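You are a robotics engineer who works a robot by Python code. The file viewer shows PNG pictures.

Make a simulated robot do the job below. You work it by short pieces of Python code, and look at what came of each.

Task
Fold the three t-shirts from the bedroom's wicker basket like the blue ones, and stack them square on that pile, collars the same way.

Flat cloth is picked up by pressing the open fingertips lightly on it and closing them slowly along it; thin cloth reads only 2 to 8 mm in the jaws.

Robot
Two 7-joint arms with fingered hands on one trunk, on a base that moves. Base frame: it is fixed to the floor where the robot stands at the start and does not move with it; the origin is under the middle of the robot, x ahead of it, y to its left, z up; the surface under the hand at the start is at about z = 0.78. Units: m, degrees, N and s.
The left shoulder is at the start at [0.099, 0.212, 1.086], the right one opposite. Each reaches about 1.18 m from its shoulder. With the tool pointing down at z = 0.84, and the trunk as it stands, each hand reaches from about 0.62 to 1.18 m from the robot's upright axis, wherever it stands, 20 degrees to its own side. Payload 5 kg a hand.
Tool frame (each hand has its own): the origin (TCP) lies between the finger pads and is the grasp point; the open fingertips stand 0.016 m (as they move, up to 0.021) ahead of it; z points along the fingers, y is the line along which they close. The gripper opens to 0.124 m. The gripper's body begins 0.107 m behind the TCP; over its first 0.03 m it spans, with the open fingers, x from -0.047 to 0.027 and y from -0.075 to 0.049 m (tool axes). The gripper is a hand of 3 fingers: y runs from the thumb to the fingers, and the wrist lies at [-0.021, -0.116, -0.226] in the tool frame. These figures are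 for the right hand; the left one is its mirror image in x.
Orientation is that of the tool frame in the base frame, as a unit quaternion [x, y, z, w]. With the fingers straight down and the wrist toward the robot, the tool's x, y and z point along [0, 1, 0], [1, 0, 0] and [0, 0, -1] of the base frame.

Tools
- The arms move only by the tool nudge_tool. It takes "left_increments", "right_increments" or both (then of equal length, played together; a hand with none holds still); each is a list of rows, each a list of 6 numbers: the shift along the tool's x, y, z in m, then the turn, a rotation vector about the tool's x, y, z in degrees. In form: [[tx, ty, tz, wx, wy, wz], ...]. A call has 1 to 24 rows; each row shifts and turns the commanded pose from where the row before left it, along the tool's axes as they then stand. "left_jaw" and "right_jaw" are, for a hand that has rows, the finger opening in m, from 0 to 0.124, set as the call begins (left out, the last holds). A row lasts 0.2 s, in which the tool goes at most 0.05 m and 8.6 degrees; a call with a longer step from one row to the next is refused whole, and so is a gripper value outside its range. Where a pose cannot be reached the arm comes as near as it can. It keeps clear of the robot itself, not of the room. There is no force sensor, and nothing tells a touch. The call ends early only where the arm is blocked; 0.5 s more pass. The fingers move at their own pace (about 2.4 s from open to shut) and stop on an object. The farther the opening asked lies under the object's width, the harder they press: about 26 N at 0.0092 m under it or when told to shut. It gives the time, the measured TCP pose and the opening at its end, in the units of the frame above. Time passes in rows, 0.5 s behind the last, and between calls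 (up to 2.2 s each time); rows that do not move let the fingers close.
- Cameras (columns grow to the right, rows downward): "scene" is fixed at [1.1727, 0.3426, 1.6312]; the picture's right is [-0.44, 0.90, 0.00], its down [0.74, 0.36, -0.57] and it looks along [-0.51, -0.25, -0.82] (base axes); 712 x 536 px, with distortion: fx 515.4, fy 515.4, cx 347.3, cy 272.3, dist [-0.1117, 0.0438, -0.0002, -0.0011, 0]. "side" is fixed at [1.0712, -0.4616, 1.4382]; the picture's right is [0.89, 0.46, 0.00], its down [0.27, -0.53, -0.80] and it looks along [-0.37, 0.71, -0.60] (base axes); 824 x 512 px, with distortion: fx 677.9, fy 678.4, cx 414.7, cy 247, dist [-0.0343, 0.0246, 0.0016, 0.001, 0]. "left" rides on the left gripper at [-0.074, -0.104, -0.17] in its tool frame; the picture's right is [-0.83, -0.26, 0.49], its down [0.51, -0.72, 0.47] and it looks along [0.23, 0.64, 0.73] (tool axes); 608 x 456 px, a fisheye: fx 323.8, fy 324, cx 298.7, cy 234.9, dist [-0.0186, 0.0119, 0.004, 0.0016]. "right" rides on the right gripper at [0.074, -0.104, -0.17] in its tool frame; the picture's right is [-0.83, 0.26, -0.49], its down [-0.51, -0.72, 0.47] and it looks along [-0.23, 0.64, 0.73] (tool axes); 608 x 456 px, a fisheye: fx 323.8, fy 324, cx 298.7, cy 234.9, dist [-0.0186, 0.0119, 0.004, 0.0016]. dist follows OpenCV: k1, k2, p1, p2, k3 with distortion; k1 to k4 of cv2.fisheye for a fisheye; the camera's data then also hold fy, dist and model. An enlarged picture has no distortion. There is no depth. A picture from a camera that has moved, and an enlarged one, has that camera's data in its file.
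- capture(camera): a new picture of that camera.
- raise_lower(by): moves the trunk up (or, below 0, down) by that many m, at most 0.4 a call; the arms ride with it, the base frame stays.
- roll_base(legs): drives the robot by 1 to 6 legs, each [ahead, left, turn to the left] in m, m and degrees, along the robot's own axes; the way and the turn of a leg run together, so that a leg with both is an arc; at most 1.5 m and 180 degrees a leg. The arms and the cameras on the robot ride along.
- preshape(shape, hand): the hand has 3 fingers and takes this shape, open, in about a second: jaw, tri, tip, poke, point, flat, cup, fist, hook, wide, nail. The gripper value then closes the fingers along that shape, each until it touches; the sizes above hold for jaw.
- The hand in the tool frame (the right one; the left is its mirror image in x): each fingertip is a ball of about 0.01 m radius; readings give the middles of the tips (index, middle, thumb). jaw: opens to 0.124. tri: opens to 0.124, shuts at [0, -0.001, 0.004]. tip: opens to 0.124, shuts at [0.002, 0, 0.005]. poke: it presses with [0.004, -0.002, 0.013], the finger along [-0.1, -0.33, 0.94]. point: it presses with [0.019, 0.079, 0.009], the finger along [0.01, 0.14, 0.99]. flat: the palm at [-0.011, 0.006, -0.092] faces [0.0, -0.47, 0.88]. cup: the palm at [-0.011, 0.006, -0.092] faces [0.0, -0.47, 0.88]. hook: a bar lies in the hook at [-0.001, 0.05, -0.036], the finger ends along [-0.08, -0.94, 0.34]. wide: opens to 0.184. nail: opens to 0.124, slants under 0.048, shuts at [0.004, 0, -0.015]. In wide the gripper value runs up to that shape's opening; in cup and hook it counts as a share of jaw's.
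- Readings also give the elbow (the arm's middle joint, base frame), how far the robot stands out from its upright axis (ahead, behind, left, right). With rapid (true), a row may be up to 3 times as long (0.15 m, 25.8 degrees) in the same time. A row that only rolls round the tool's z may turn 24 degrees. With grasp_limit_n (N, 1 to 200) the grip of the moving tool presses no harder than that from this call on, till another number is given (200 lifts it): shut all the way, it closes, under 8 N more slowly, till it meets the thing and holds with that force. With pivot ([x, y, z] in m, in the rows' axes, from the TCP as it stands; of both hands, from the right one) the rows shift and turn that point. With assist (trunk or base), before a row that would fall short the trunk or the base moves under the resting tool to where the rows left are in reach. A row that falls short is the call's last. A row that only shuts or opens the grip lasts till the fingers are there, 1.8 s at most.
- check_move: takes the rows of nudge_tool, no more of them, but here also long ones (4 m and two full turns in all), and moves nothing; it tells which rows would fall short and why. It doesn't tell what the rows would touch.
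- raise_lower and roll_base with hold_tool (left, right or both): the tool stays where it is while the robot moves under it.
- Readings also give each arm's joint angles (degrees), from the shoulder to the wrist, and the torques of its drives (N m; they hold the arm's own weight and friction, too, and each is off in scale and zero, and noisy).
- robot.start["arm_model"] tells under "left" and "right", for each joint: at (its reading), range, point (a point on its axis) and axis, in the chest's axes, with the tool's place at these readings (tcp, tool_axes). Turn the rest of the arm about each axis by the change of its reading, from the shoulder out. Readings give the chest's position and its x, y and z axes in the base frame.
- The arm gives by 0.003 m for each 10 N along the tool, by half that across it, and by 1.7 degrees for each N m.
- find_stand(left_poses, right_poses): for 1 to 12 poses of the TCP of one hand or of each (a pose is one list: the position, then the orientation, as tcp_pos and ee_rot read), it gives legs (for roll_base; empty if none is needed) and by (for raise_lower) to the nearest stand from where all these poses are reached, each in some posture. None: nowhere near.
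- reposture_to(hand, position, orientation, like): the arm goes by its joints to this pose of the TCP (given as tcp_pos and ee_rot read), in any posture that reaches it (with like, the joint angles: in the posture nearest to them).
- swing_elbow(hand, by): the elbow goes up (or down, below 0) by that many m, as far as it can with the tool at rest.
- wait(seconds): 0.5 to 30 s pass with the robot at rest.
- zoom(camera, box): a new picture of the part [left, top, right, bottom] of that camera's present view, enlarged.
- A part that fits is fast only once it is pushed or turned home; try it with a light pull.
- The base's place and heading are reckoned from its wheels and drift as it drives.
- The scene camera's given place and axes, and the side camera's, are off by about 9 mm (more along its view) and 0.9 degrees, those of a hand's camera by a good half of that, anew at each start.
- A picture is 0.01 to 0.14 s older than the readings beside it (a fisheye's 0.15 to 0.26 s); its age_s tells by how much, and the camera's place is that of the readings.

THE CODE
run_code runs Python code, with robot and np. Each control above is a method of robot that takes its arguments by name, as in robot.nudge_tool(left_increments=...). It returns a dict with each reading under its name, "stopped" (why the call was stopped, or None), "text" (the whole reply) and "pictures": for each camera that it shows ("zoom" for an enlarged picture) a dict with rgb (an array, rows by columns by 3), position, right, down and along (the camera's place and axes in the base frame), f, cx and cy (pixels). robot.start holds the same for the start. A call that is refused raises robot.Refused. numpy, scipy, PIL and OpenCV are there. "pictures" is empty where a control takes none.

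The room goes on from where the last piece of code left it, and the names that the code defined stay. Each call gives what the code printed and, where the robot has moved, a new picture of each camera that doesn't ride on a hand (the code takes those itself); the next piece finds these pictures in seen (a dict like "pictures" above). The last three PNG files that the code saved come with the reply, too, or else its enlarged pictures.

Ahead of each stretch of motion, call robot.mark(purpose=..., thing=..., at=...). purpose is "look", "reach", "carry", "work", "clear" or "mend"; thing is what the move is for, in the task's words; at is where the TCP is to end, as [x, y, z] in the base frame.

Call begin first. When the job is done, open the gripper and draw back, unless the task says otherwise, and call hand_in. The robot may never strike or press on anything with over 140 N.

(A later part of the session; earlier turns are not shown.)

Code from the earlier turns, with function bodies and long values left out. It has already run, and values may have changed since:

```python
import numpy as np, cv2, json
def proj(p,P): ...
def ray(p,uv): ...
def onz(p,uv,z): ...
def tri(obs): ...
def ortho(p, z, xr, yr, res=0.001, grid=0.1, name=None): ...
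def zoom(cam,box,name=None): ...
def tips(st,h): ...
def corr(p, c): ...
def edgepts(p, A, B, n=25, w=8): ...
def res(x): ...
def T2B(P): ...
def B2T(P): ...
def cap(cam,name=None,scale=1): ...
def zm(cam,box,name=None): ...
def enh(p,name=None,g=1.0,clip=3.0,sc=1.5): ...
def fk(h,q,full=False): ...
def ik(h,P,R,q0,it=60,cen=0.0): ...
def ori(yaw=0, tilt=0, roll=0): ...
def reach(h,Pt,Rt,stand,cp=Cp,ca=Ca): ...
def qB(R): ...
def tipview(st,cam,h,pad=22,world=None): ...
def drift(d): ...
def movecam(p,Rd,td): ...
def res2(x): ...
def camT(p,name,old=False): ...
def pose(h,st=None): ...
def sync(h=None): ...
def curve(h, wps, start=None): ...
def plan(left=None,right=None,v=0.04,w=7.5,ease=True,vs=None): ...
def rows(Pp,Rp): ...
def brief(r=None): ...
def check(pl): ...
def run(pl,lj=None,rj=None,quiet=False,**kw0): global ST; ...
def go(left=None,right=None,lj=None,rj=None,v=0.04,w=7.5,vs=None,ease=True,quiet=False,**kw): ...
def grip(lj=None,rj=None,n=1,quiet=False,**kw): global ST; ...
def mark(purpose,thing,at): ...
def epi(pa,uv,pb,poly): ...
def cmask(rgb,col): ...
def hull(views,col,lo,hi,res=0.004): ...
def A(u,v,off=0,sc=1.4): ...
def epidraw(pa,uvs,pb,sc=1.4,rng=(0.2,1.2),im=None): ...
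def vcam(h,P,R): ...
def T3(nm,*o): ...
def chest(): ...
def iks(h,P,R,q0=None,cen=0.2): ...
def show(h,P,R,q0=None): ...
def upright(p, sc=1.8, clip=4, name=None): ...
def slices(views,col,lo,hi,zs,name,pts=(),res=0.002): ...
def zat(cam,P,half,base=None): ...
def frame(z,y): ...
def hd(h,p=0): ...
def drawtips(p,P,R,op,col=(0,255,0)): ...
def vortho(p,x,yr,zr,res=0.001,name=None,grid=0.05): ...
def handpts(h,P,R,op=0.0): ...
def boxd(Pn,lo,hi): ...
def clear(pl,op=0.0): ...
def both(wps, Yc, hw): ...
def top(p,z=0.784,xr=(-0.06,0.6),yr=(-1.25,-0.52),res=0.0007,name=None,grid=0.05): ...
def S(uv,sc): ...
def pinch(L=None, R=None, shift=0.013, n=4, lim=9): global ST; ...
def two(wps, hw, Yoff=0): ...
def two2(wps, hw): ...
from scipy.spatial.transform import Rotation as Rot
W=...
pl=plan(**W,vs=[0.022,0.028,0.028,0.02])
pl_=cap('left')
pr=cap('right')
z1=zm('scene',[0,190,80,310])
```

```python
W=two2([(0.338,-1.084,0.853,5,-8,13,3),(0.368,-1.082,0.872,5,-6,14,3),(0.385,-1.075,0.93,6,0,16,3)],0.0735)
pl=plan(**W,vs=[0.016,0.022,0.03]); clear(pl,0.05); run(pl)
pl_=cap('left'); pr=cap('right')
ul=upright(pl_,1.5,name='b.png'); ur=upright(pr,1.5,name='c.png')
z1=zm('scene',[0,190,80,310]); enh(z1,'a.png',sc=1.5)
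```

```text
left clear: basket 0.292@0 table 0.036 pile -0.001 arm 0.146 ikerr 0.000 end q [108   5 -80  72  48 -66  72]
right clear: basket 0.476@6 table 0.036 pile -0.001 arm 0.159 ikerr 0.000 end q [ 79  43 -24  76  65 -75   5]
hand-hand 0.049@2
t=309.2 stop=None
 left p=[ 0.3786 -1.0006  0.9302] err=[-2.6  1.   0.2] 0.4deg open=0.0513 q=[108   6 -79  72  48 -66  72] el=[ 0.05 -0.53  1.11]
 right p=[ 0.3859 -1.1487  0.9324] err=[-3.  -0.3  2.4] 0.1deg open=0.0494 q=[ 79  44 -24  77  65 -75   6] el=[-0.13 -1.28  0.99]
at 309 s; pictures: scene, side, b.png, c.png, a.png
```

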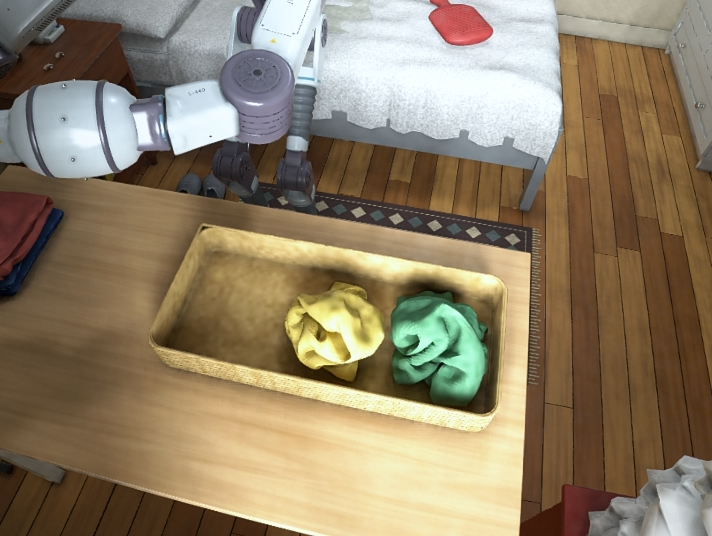

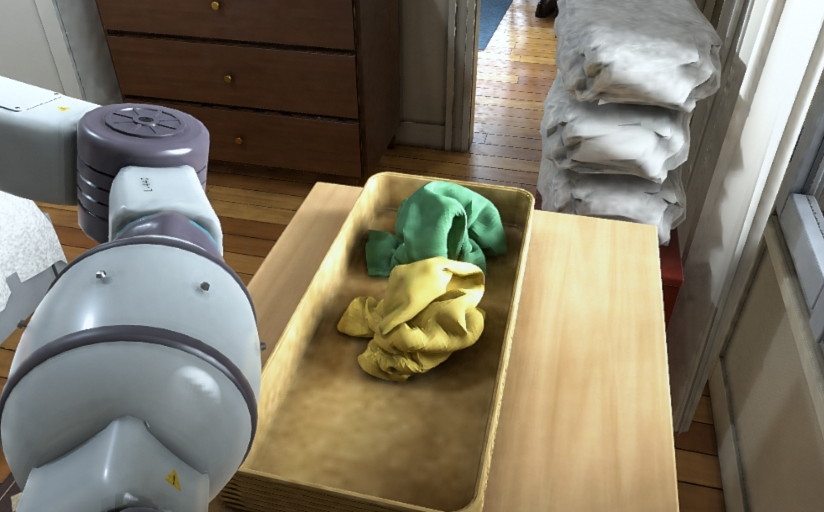

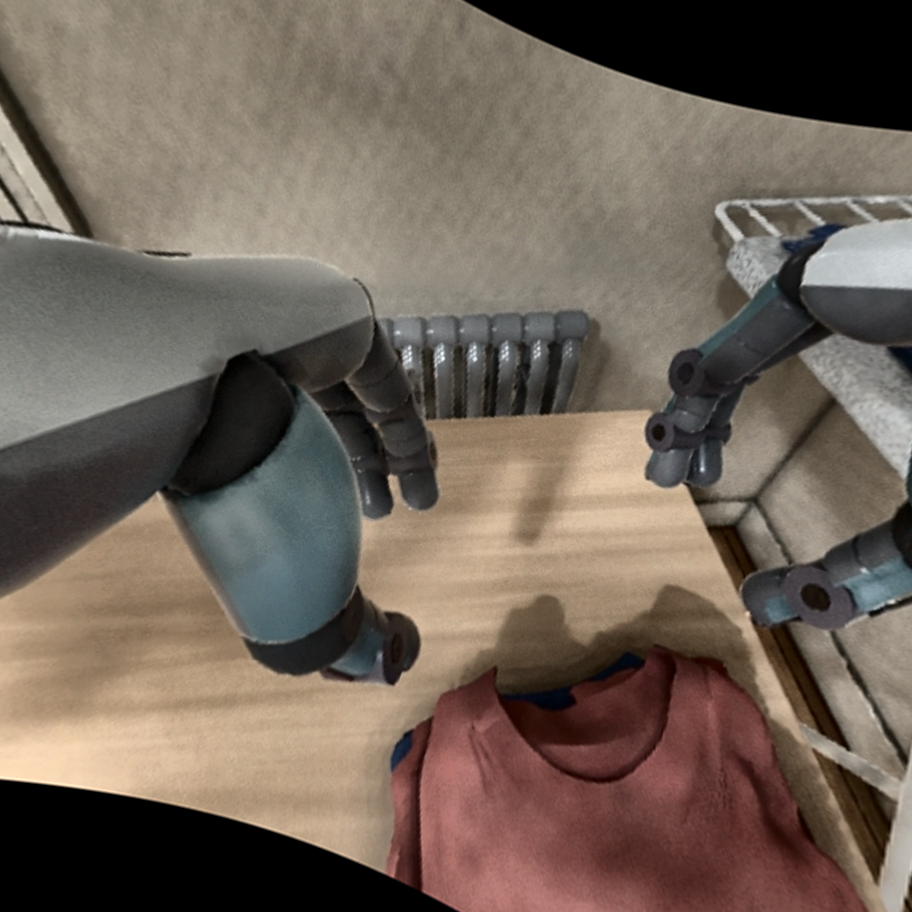

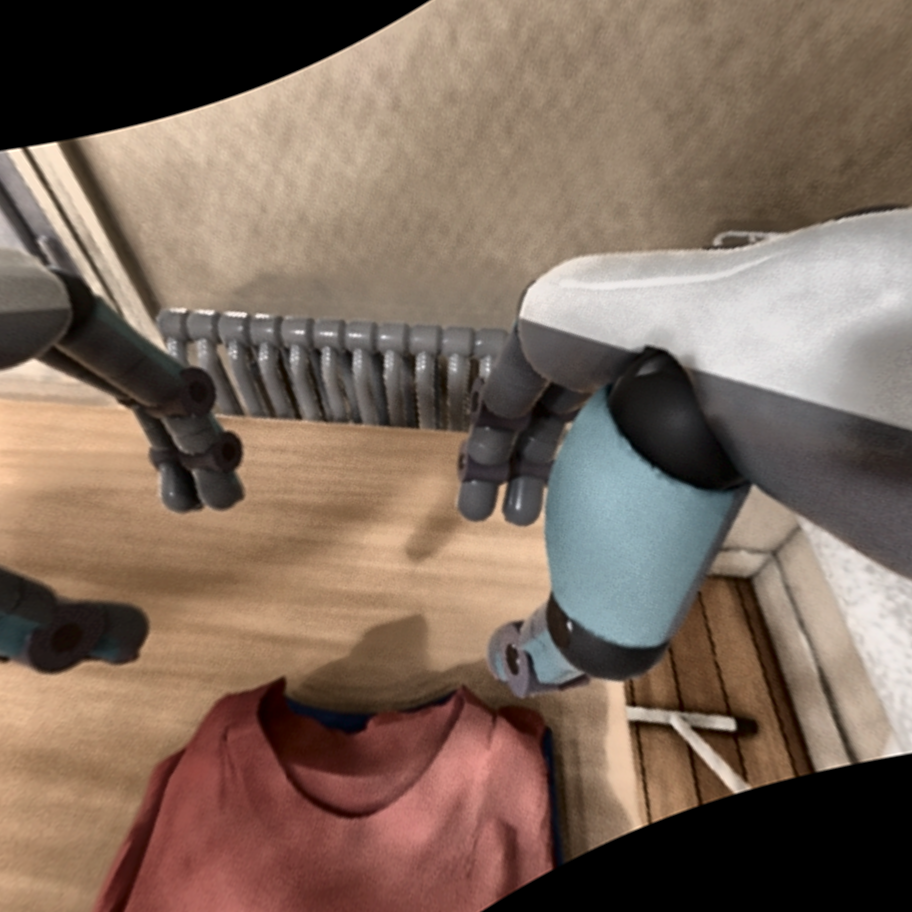

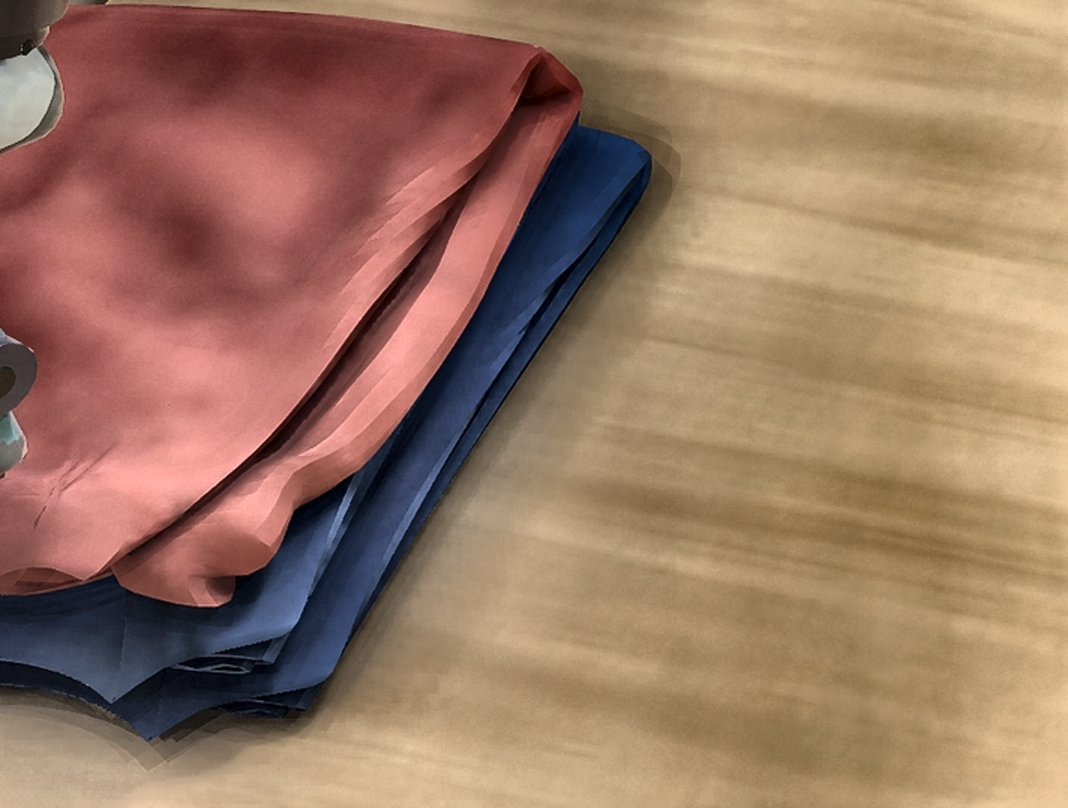

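```python
for nm,a,b in [('left neck',(495,667),(284,679)),('right neck',(655,647),(461,688)),('scoop',(600,780),(355,814)),('hem notch',(574,706),(362,728))]:
    print(nm,tri([(ul,a),(ur,b)]))
print(tri([(ul,(495,667)),(z1,S((30,570),1.5))]))
ys=zat('scene',(0.27,-0.35,0.85),0.13); enh(ys,'a.png',sc=1.6)
yd=zat('side',(0.27,-0.35,0.85),0.14); enh(yd,'b.png',sc=1.5)
```

```text
left neck (array([ 0.34945149, -1.04500424,  0.85838516]), [0.0008, 0.0008])
right neck (array([ 0.35630604, -1.13405453,  0.84990169]), [0.0008, 0.0008])
scoop (array([ 0.2998678 , -1.09045481,  0.84115582]), [0.0011, 0.0011])
hem notch (array([ 0.33389697, -1.08567271,  0.84021838]), [0.0021, 0.0021])
(array([ 0.34457678, -1.04129404,  0.85334878]), [0.0067, 0.0067])
at 309 s; pictures: a.png, b.png
```

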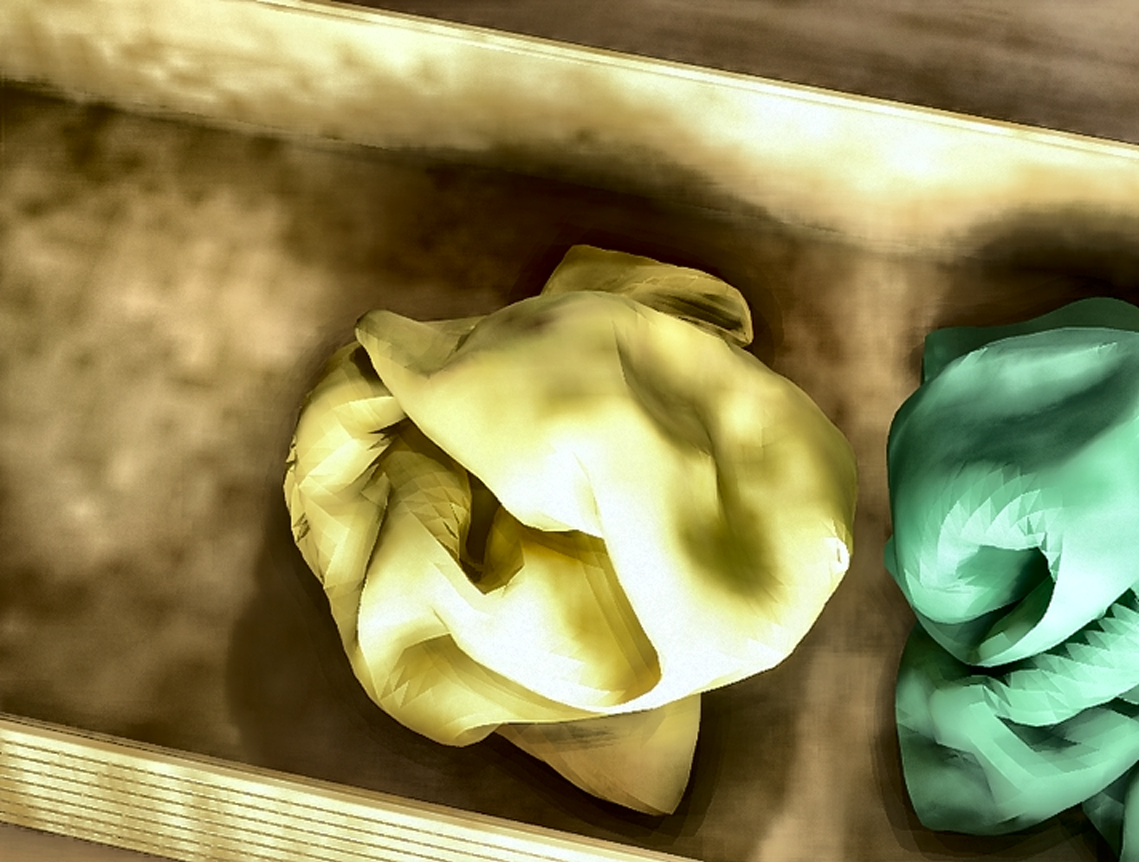

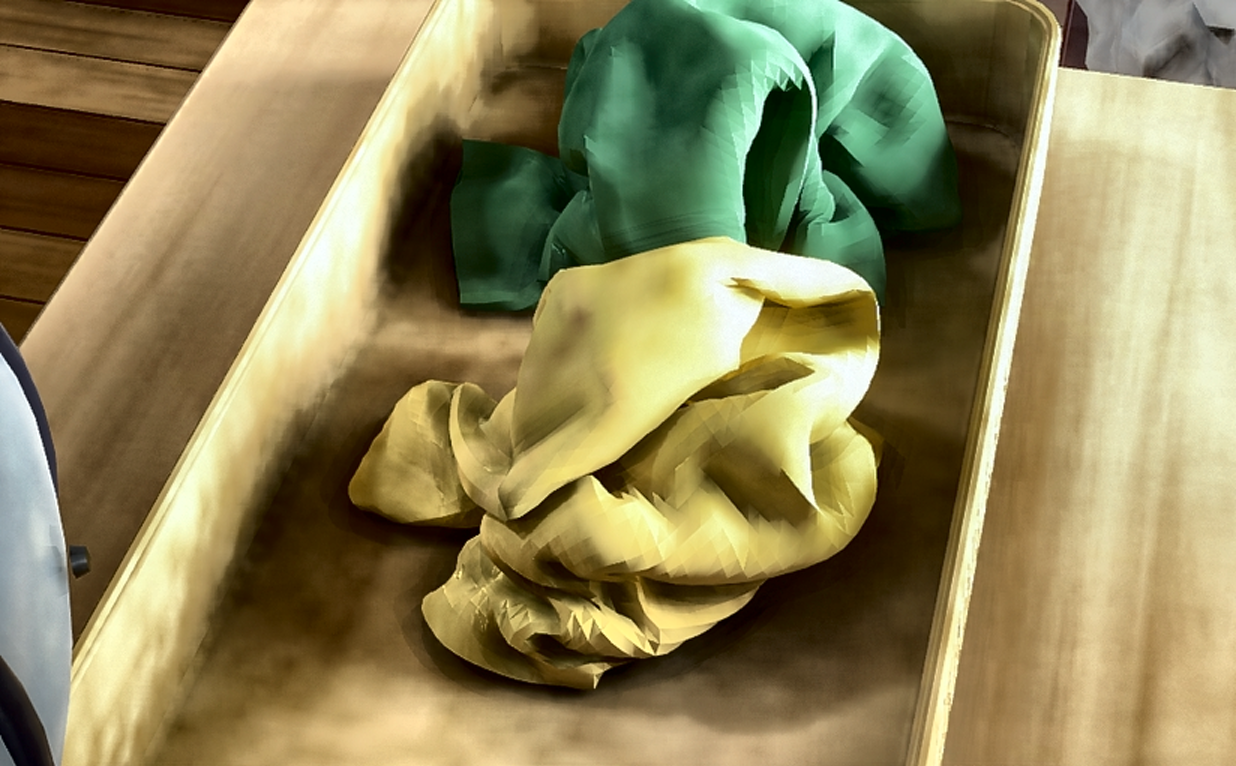

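```python
print(tri([(ys,S((372,315),1.6)),(yd,S((505,515),1.5))]))
yd2=zm('side',[330,270,440,385]); enh(yd2,'a.png',sc=1.9,clip=2.5)
ys2=zm('scene',[280,275,365,340]); enh(ys2,'b.png',sc=1.6,clip=2.5)
yd3=zm('side',[390,245,495,350]); enh(yd3,'c.png',sc=1.9,clip=2.5)
```

```text
(array([ 0.24483653, -0.42131269,  0.84804149]), [0.0025, 0.0025])
at 309 s; pictures: a.png, b.png, c.png
```

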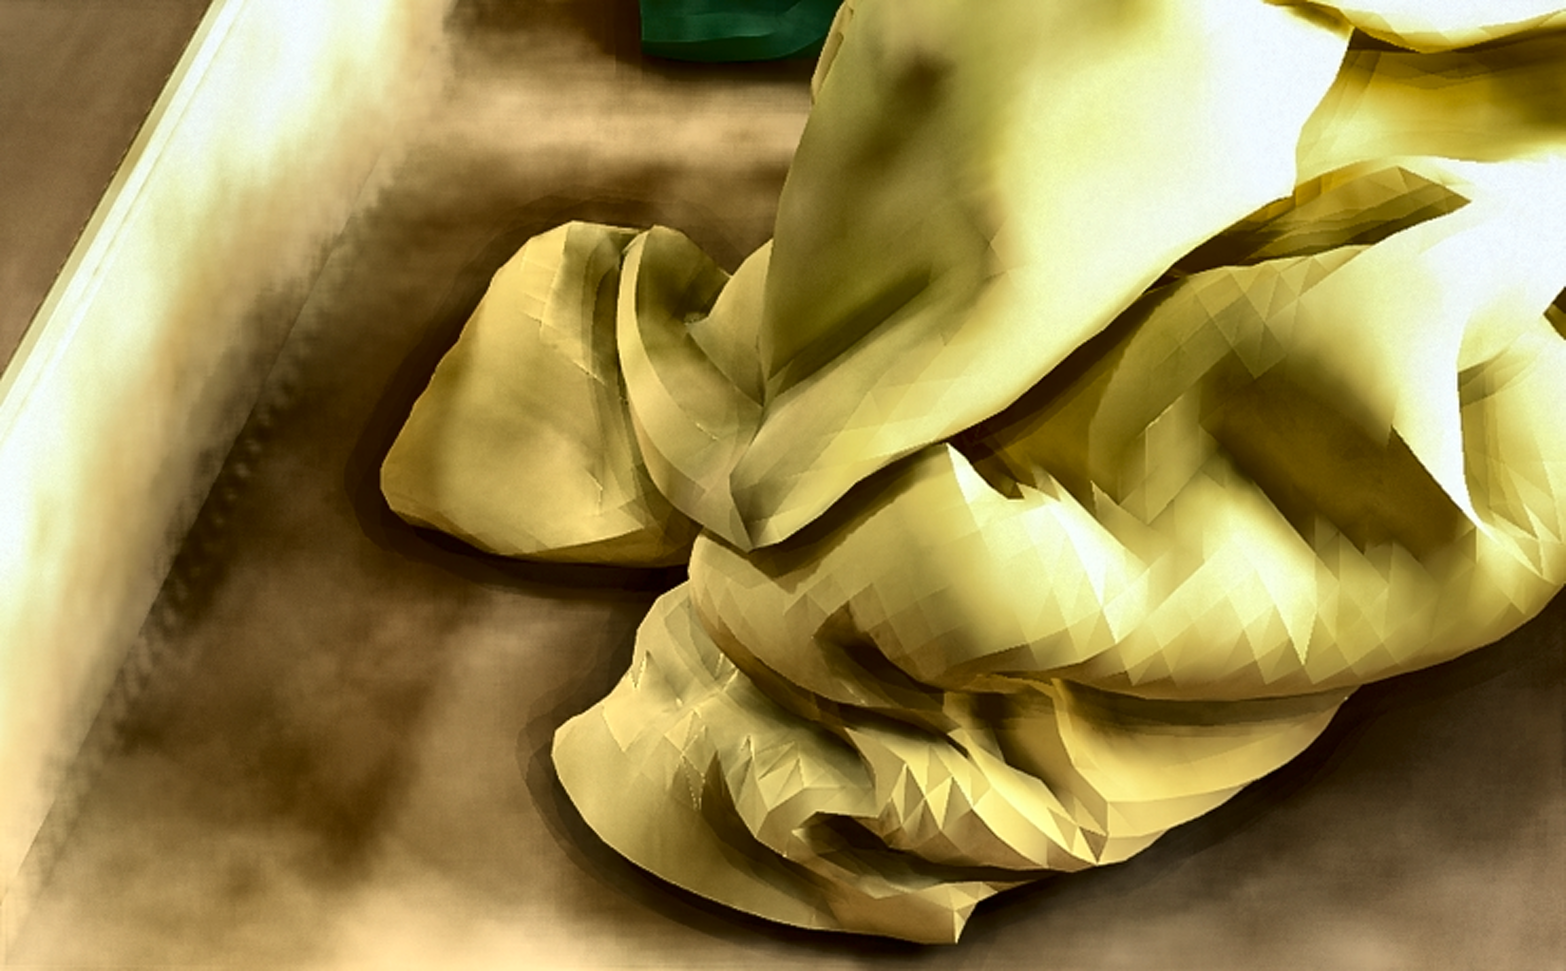

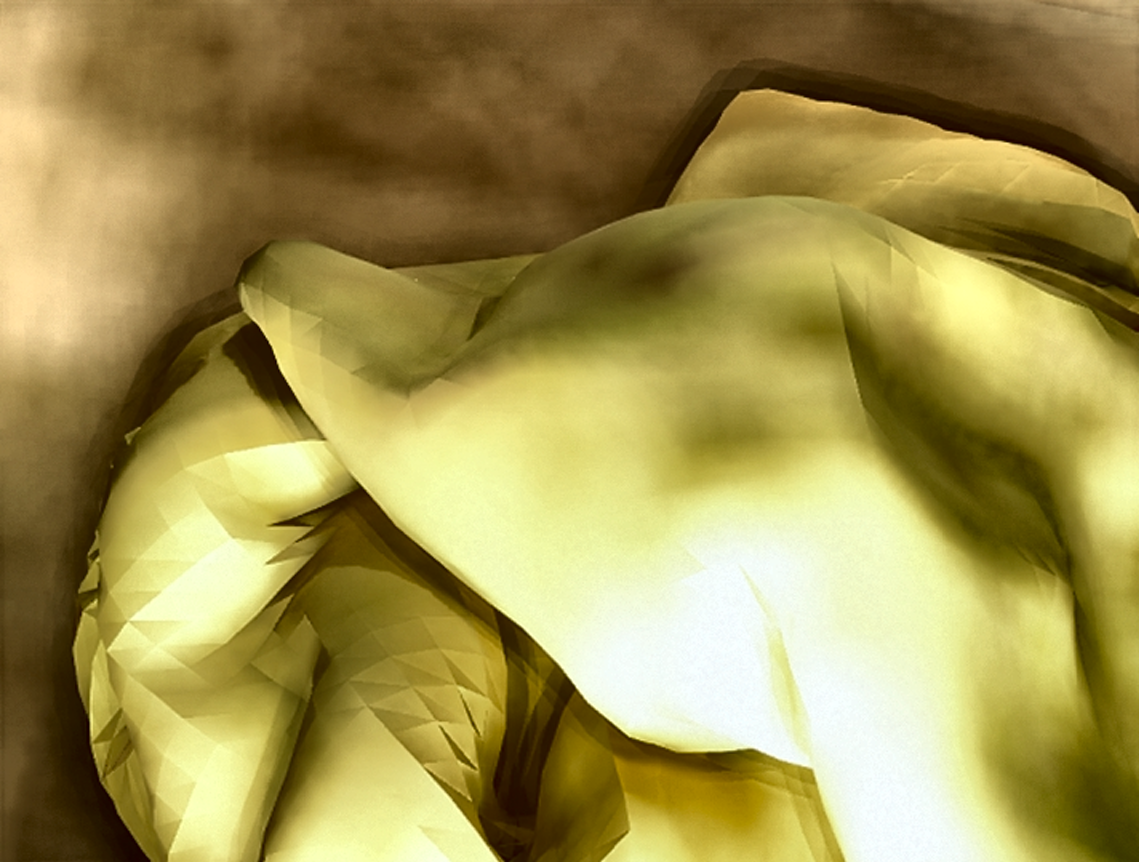

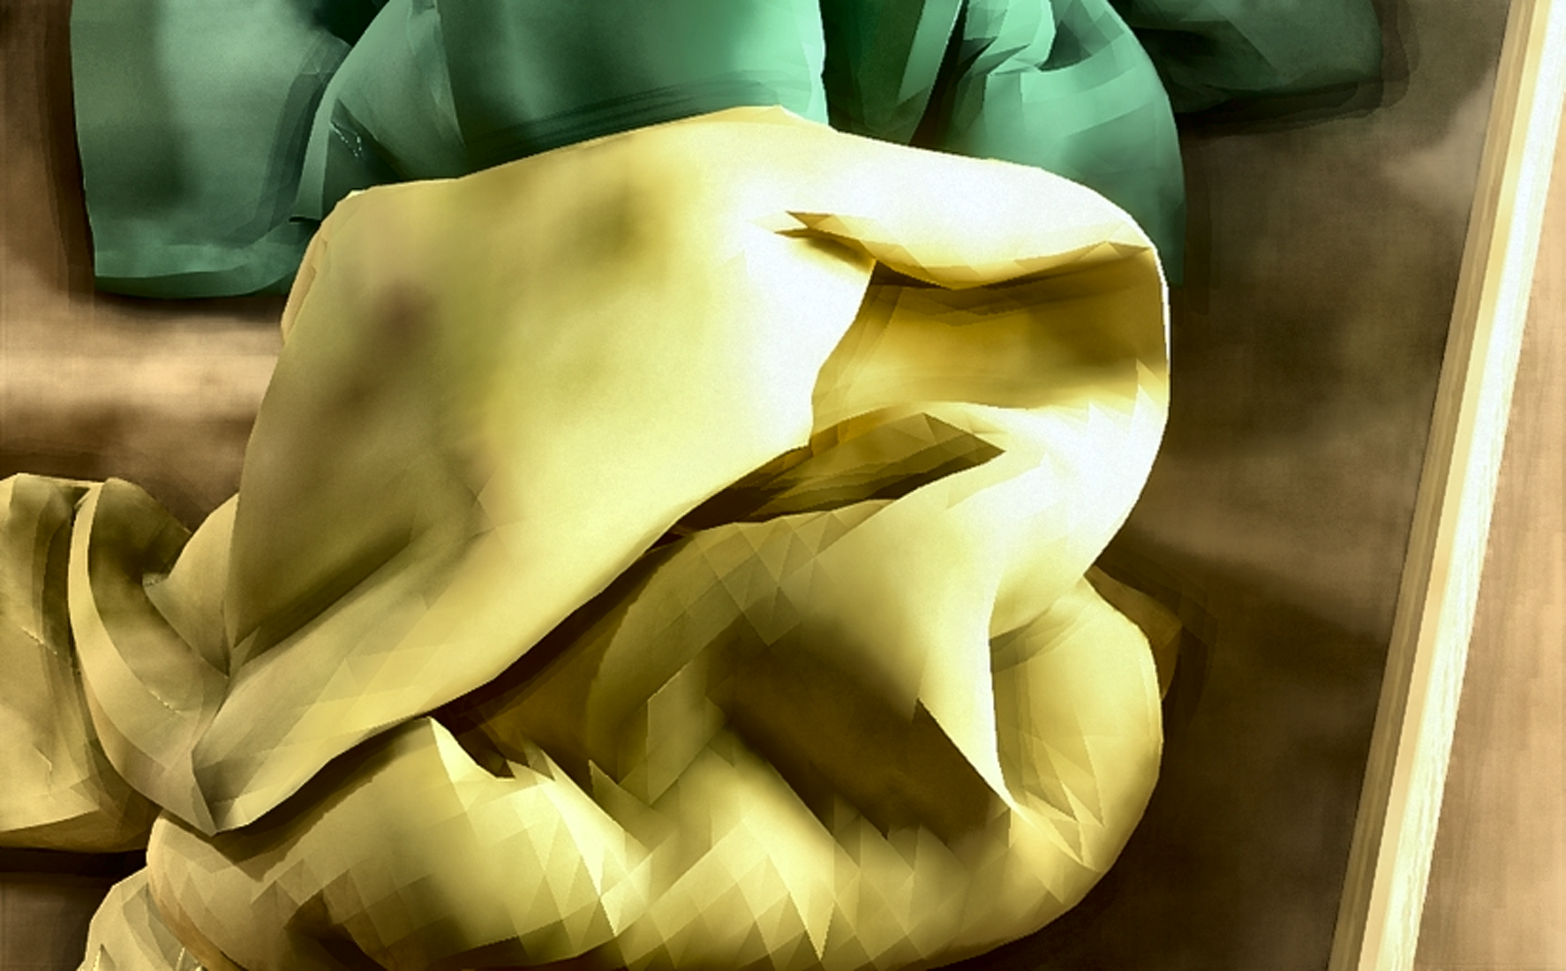

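```python
ys3=zm('scene',[315,350,375,390]); enh(ys3,'a.png',sc=1.5,clip=2.5)
ys4=zm('scene',[320,270,385,315]); enh(ys4,'b.png',sc=1.5,clip=2.5)
for uv in [(668,812),(500,730),(700,700),(575,246),(748,342),(735,285)]:
    print(uv,[onz(ys,S(uv,1.6),zz).round(3).tolist() for zz in (0.795,0.81)])
print(tri([(ys,S((575,246),1.6)),(yd,S((350,492),1.5))]))
print(tri([(ys,S((668,812),1.6)),(yd,S((882,440),1.5))]))
print(onz(yd,S((597,688),1.5),0.795),onz(yd,S((424,602),1.5),0.795))
```

```text
(668, 812) [[[0.361, -0.3, 0.795]], [[0.367, -0.299, 0.81]]]
(500, 730) [[[0.346, -0.356, 0.795]], [[0.352, -0.354, 0.81]]]
(700, 700) [[[0.323, -0.299, 0.795]], [[0.33, -0.297, 0.81]]]
(575, 246) [[[0.169, -0.374, 0.795]], [[0.179, -0.372, 0.81]]]
(748, 342) [[[0.194, -0.31, 0.795]], [[0.203, -0.308, 0.81]]]
(735, 285) [[[0.173, -0.318, 0.795]], [[0.182, -0.317, 0.81]]]
(array([ 0.17059098, -0.37405205,  0.79624317]), [0.0004, 0.0004])
(array([ 0.36179978, -0.3002937 ,  0.79719105]), [0.0003, 0.0003])
[[ 0.28508495 -0.44572261  0.795     ]] [[ 0.2146188  -0.42078844  0.795     ]]
at 309 s; pictures: a.png, b.png
```

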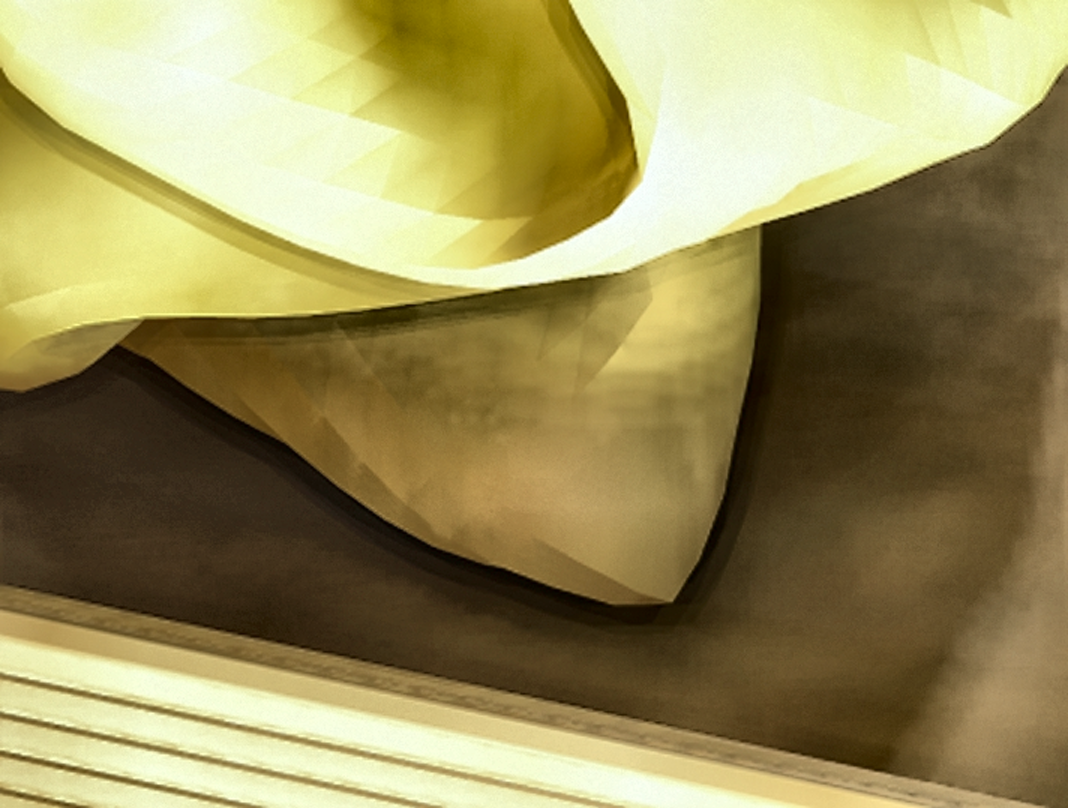

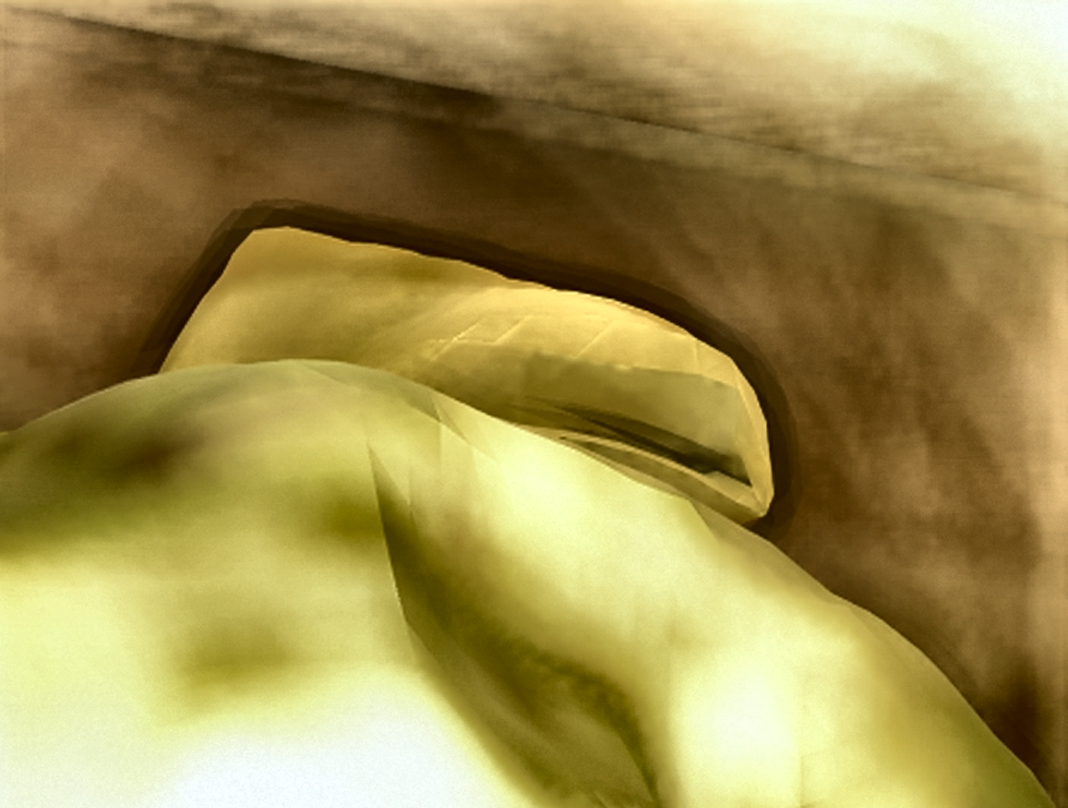

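```python
ys5=zm('scene',[305,305,385,375]); e5=enh(ys5,'a.png',sc=1.6,clip=4)
print(ys5['rgb'].shape, yd3['rgb'].shape)
```

```text
(539, 712, 3) (511, 824, 3)
at 309 s; pictures: a.png
```

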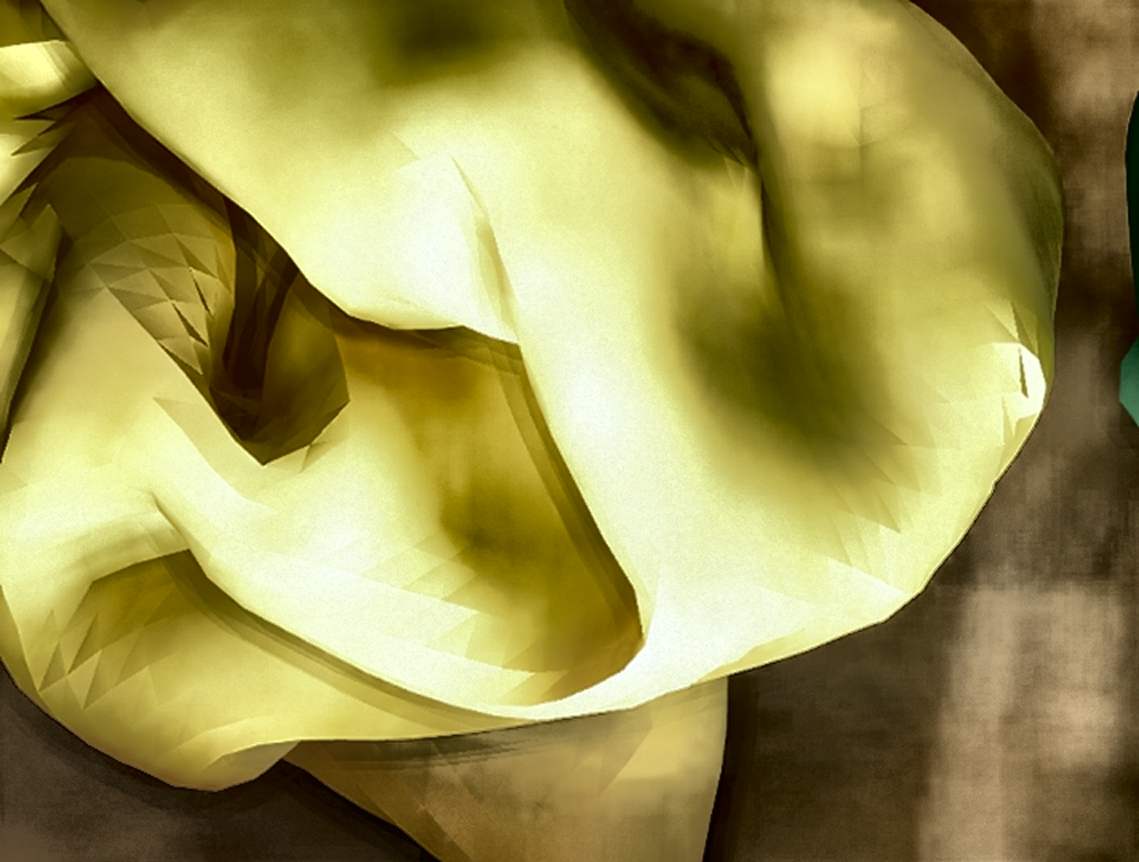

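```python
A=lambda uv:S(uv,1.6); Bq=lambda uv:S(uv,1.9)
print('junction',tri([(ys5,A((520,345))),(yd3,Bq((875,260)))]))
print('flap corner',tri([(ys5,A((350,312))),(yd3,Bq((808,445)))]))
print('pocket tip',tri([(ys5,A((263,464))),(yd3,Bq((1003,452)))]))
print('kink',tri([(ys5,A((190,550))),(yd3,Bq((990,638)))]))
lip=[Bq(x) for x in [(875,260),(940,288),(1030,275),(1100,245),(1150,248),(1168,300),(1168,420),(1130,510),(1085,575)]]
for uv in [(550,430),(600,530),(638,610),(640,650),(560,700),(440,690),(300,640)]:
    print(uv,epi(ys5,A(uv),yd3,lip))
sil=[Bq(x) for x in [(350,192),(460,178),(650,125),(780,108),(840,132),(1020,165),(1120,210),(1160,255)]]
for uv in [(1040,380),(930,585),(880,620),(1060,200)]: print('sil',uv,epi(ys5,A(uv),yd3,sil))
```

```text
junction (array([ 0.31922657, -0.32848562,  0.88264903]), [0.0006, 0.0006])
flap corner (array([ 0.31409752, -0.35383221,  0.86970085]), [0.0006, 0.0006])
pocket tip (array([ 0.34218022, -0.35830977,  0.87766909]), [0.0003, 0.0003])
kink (array([ 0.34396751, -0.36880475,  0.85247808]), [0.0005, 0.0005])
(550, 430) (array([ 0.327499  , -0.32282711,  0.87508237]), [0.0, 0.0])
(600, 530) (array([ 0.33888925, -0.31348958,  0.87219285]), [0.0, 0.0])
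(638, 610) (array([ 0.34964786, -0.30601748,  0.87349072]), [0.0, 0.0])
(640, 650) (array([ 0.35464495, -0.30466377,  0.87232394]), [0.0, 0.0])
(560, 700) (array([ 0.35918419, -0.3143567 ,  0.86194281]), [0.0, 0.0])
(440, 690) (array([ 0.36133762, -0.33001117,  0.86225536]), [0.0, 0.0])
(300, 640) (array([ 0.36033996, -0.349039  ,  0.86659838]), [0.0, 0.0])
sil (1040, 380) (array([ 0.29470415, -0.26157766,  0.85339521]), [0.0, 0.0])
sil (930, 585) (array([ 0.32987266, -0.27029749,  0.8569993 ]), [0.0001, 0.0001])
sil (880, 620) (array([ 0.33728543, -0.2757213 ,  0.85901144]), [0.0001, 0.0001])
sil (1060, 200) (array([ 0.26081427, -0.26426372,  0.84336974]), [0.0, 0.0])
at 309 s; pictures: none, as the robot has not moved
```

```python
mark('reach','yellow t-shirt',(0.326,-0.308,0.866))
pl=plan(left=[((0.37,-0.82,0.99),ori(-15,0,-12)),((0.335,-0.48,1.0),ori(-42,0,-3)),((0.326,-0.325,0.955),ori(-56,0,0)),((0.326,-0.308,0.915),ori(-58,0,0))],vs=[0.048,0.048,0.045,0.03])
clear(pl,0.05); check(pl)
```

```text
left clear: basket 0.050@19 table 0.120 pile 0.099 arm 0.189 ikerr 0.000 end q [100  59 -66  73 106 -68 -51]
check: every row is in reach
left fingertips at the last pose, as now bent (base frame): [[0.828, 0.162, 0.909], [0.845, 0.18, 0.908], [0.783, 0.218, 0.91]]
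at 309 s; pictures: scene, side
```

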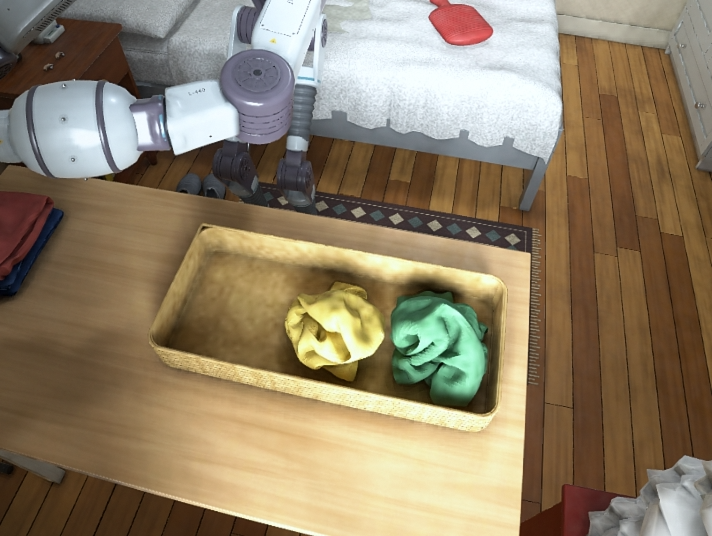

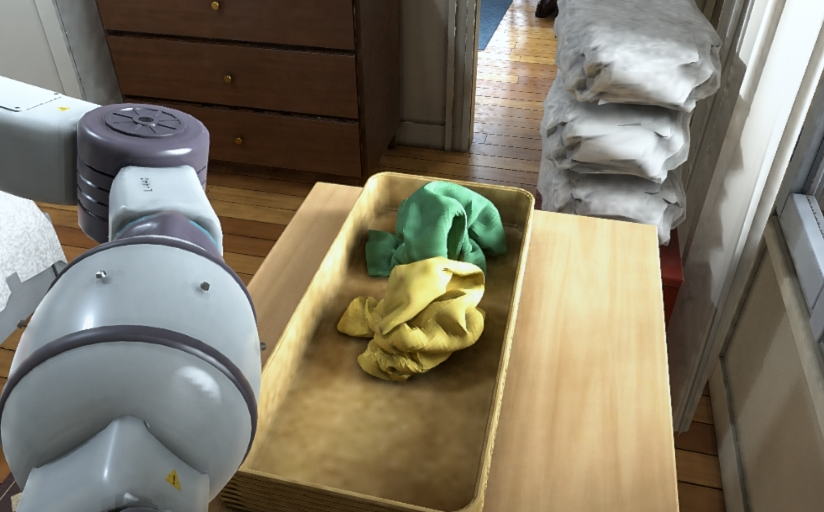

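```python
run(pl,lj=0.04)
pl_=cap('left'); ul=upright(pl_,1.6,name='a.png')
z=zat('left',(0.28,-0.34,0.85),0.12,pl_); ul2=upright(z,1.5,name='b.png')
yd=zat('side',(0.32,-0.32,0.88),0.08); enh(yd,'c.png',sc=1.3)
```

```text
t=313.5 stop=None
 left p=[ 0.3233 -0.3074  0.9137] err=[-2.7  0.6 -1.3] 0.3deg open=0.0399 q=[100  59 -66  73 106 -69 -51] el=[-0.16 -0.14  1.12]
 right p=[ 0.3859 -1.1486  0.9324] err=[-3.  -0.2  2.4] 0.1deg open=0.0494 q=[ 79  44 -24  77  65 -76   6] el=[-0.13 -1.28  0.99]
at 314 s; pictures: scene, side, a.png, b.png, c.png
```

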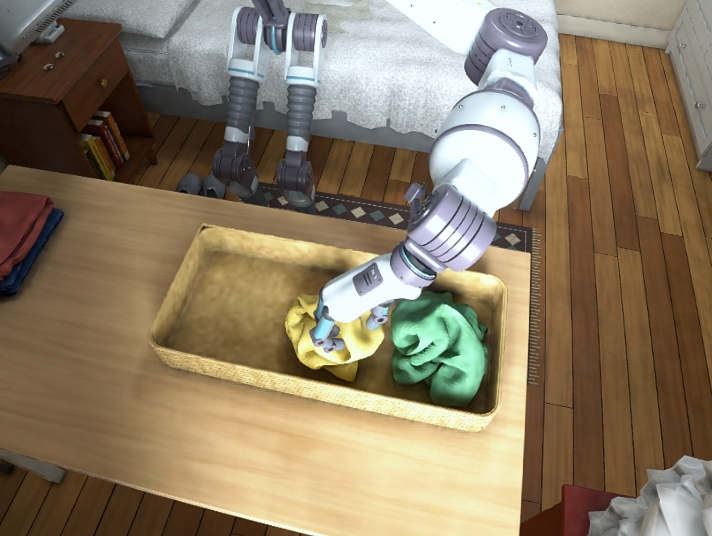

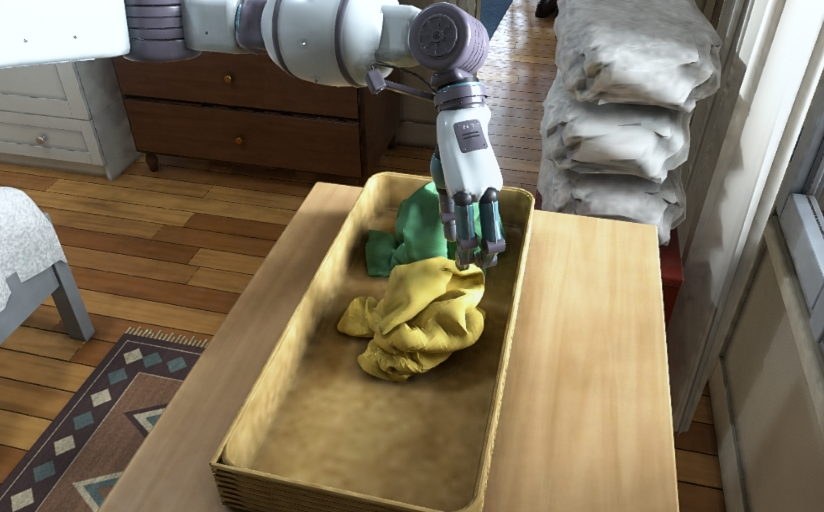

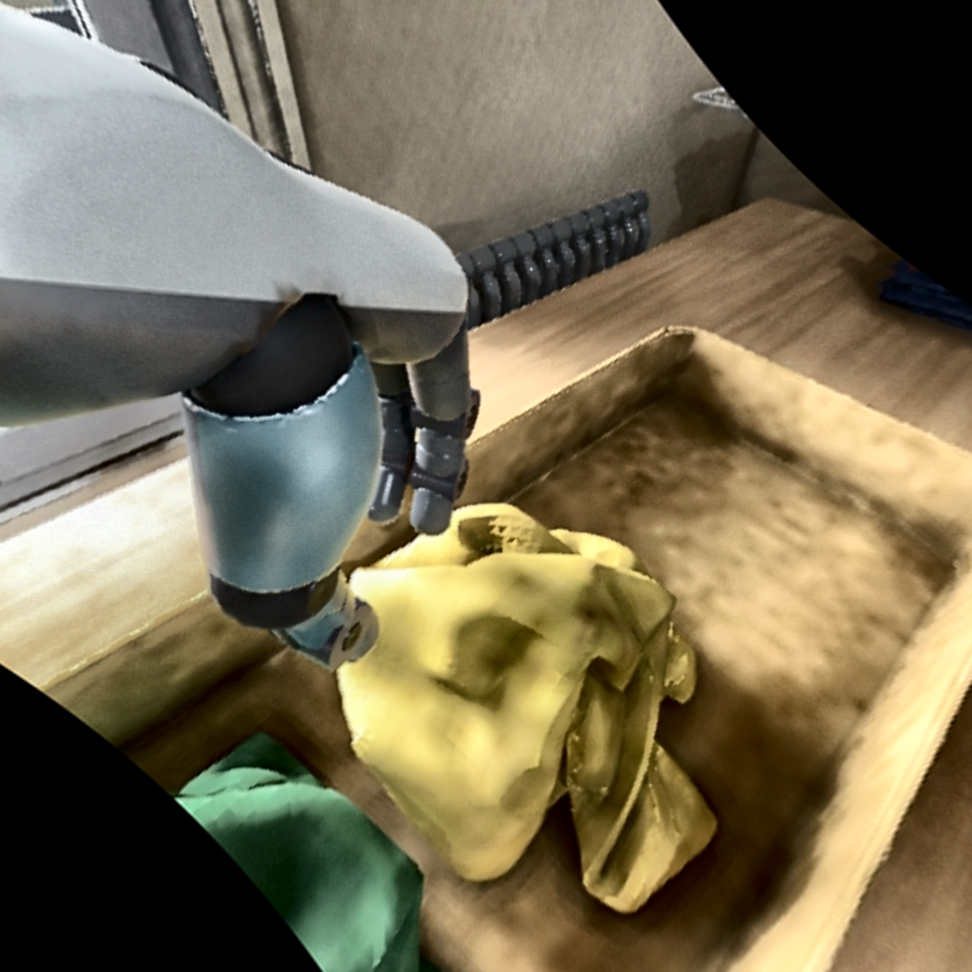

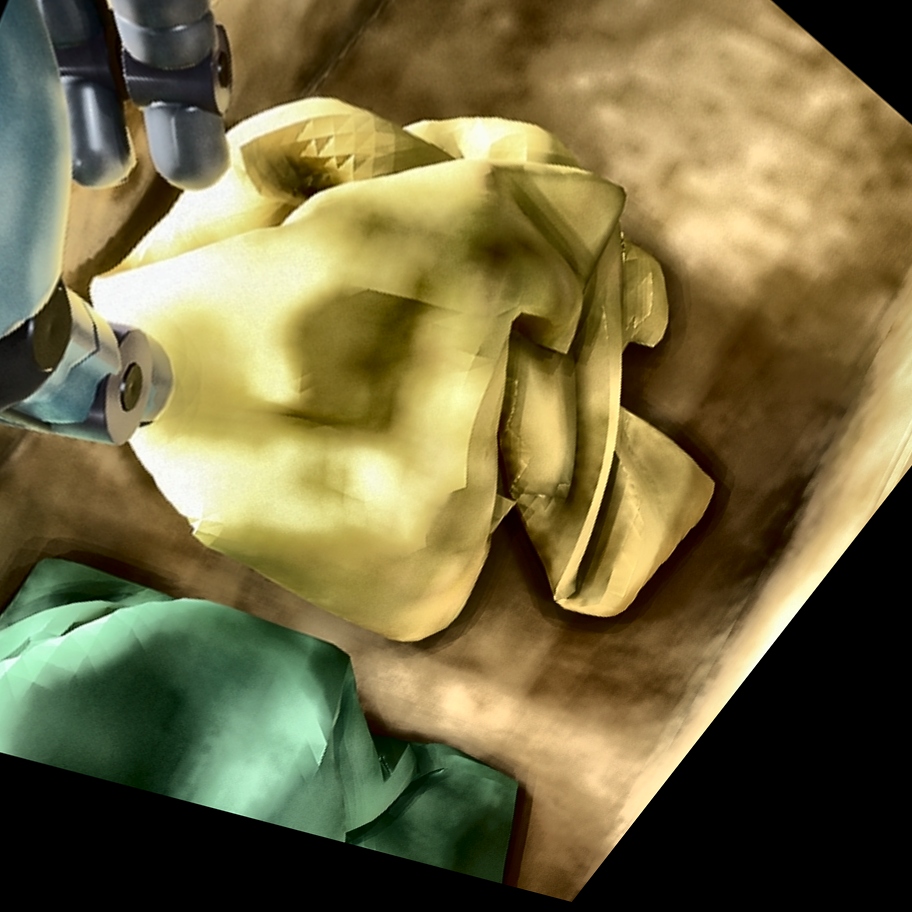

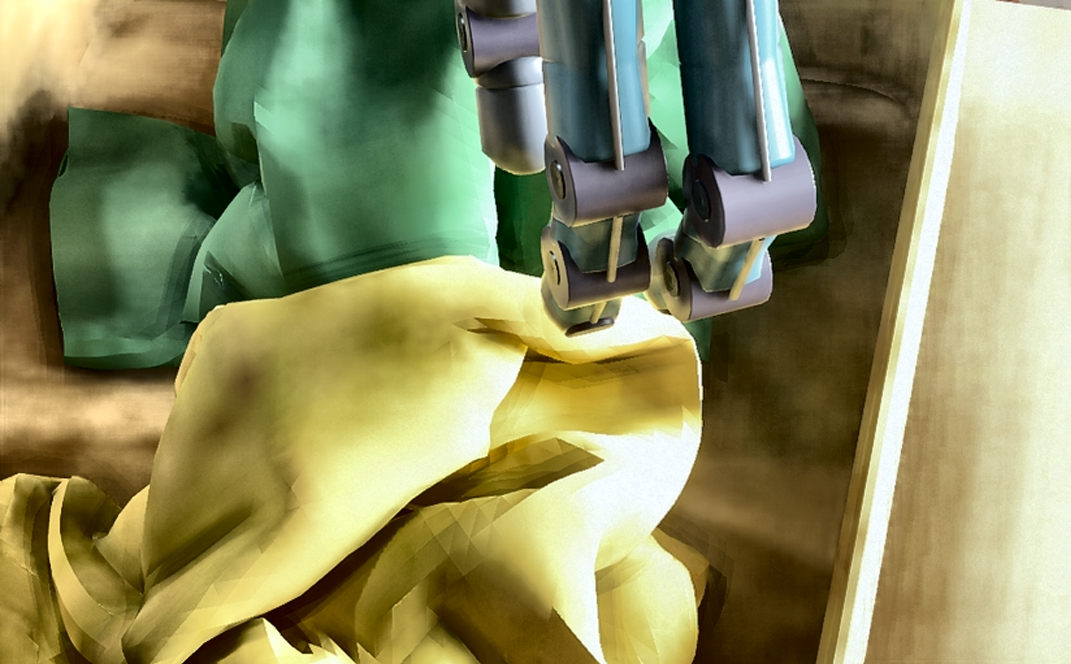

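```python
go(left=[((0.324,-0.309,0.863),ori(-58,0,0))],v=0.025,quiet=True)
grip(lj=0.0,n=5,grasp_limit_n=10)
mark('carry','yellow t-shirt: lift out of the basket',(0.27,-0.55,1.46))
go(left=[((0.32,-0.315,0.95),ori(-57,4,0))],v=0.035)
yd=zat('side',(0.30,-0.33,0.90),0.12); enh(yd,'c.png',sc=1.3)
pl_=cap('left'); ul=upright(pl_,1.5,name='a.png')
```

```text
t=316.3 stop=None
 left p=[ 0.3236 -0.3083  0.86  ] err=[-0.4  0.7 -3. ] 0.2deg open=0.0002 q=[ 96  59 -66  72 106 -65 -54] el=[-0.16 -0.14  1.1 ]
 right p=[ 0.3858 -1.1486  0.9323] err=[-3.1 -0.2  2.3] 0.1deg open=0.0494 q=[ 79  44 -24  77  65 -75   6] el=[-0.13 -1.28  0.99]
t=317.6 stop=None
 left p=[ 0.3171 -0.3145  0.9493] err=[-2.9  0.5 -0.7] 0.3deg open=0.0001 q=[100  62 -64  77 109 -67 -49] el=[-0.17 -0.13  1.13]
 right p=[ 0.3858 -1.1487  0.9325] err=[-3.1 -0.3  2.5] 0.1deg open=0.0494 q=[ 79  44 -24  77  65 -75   6] el=[-0.13 -1.28  0.99]
at 319 s; pictures: scene, side, c.png, a.png
```

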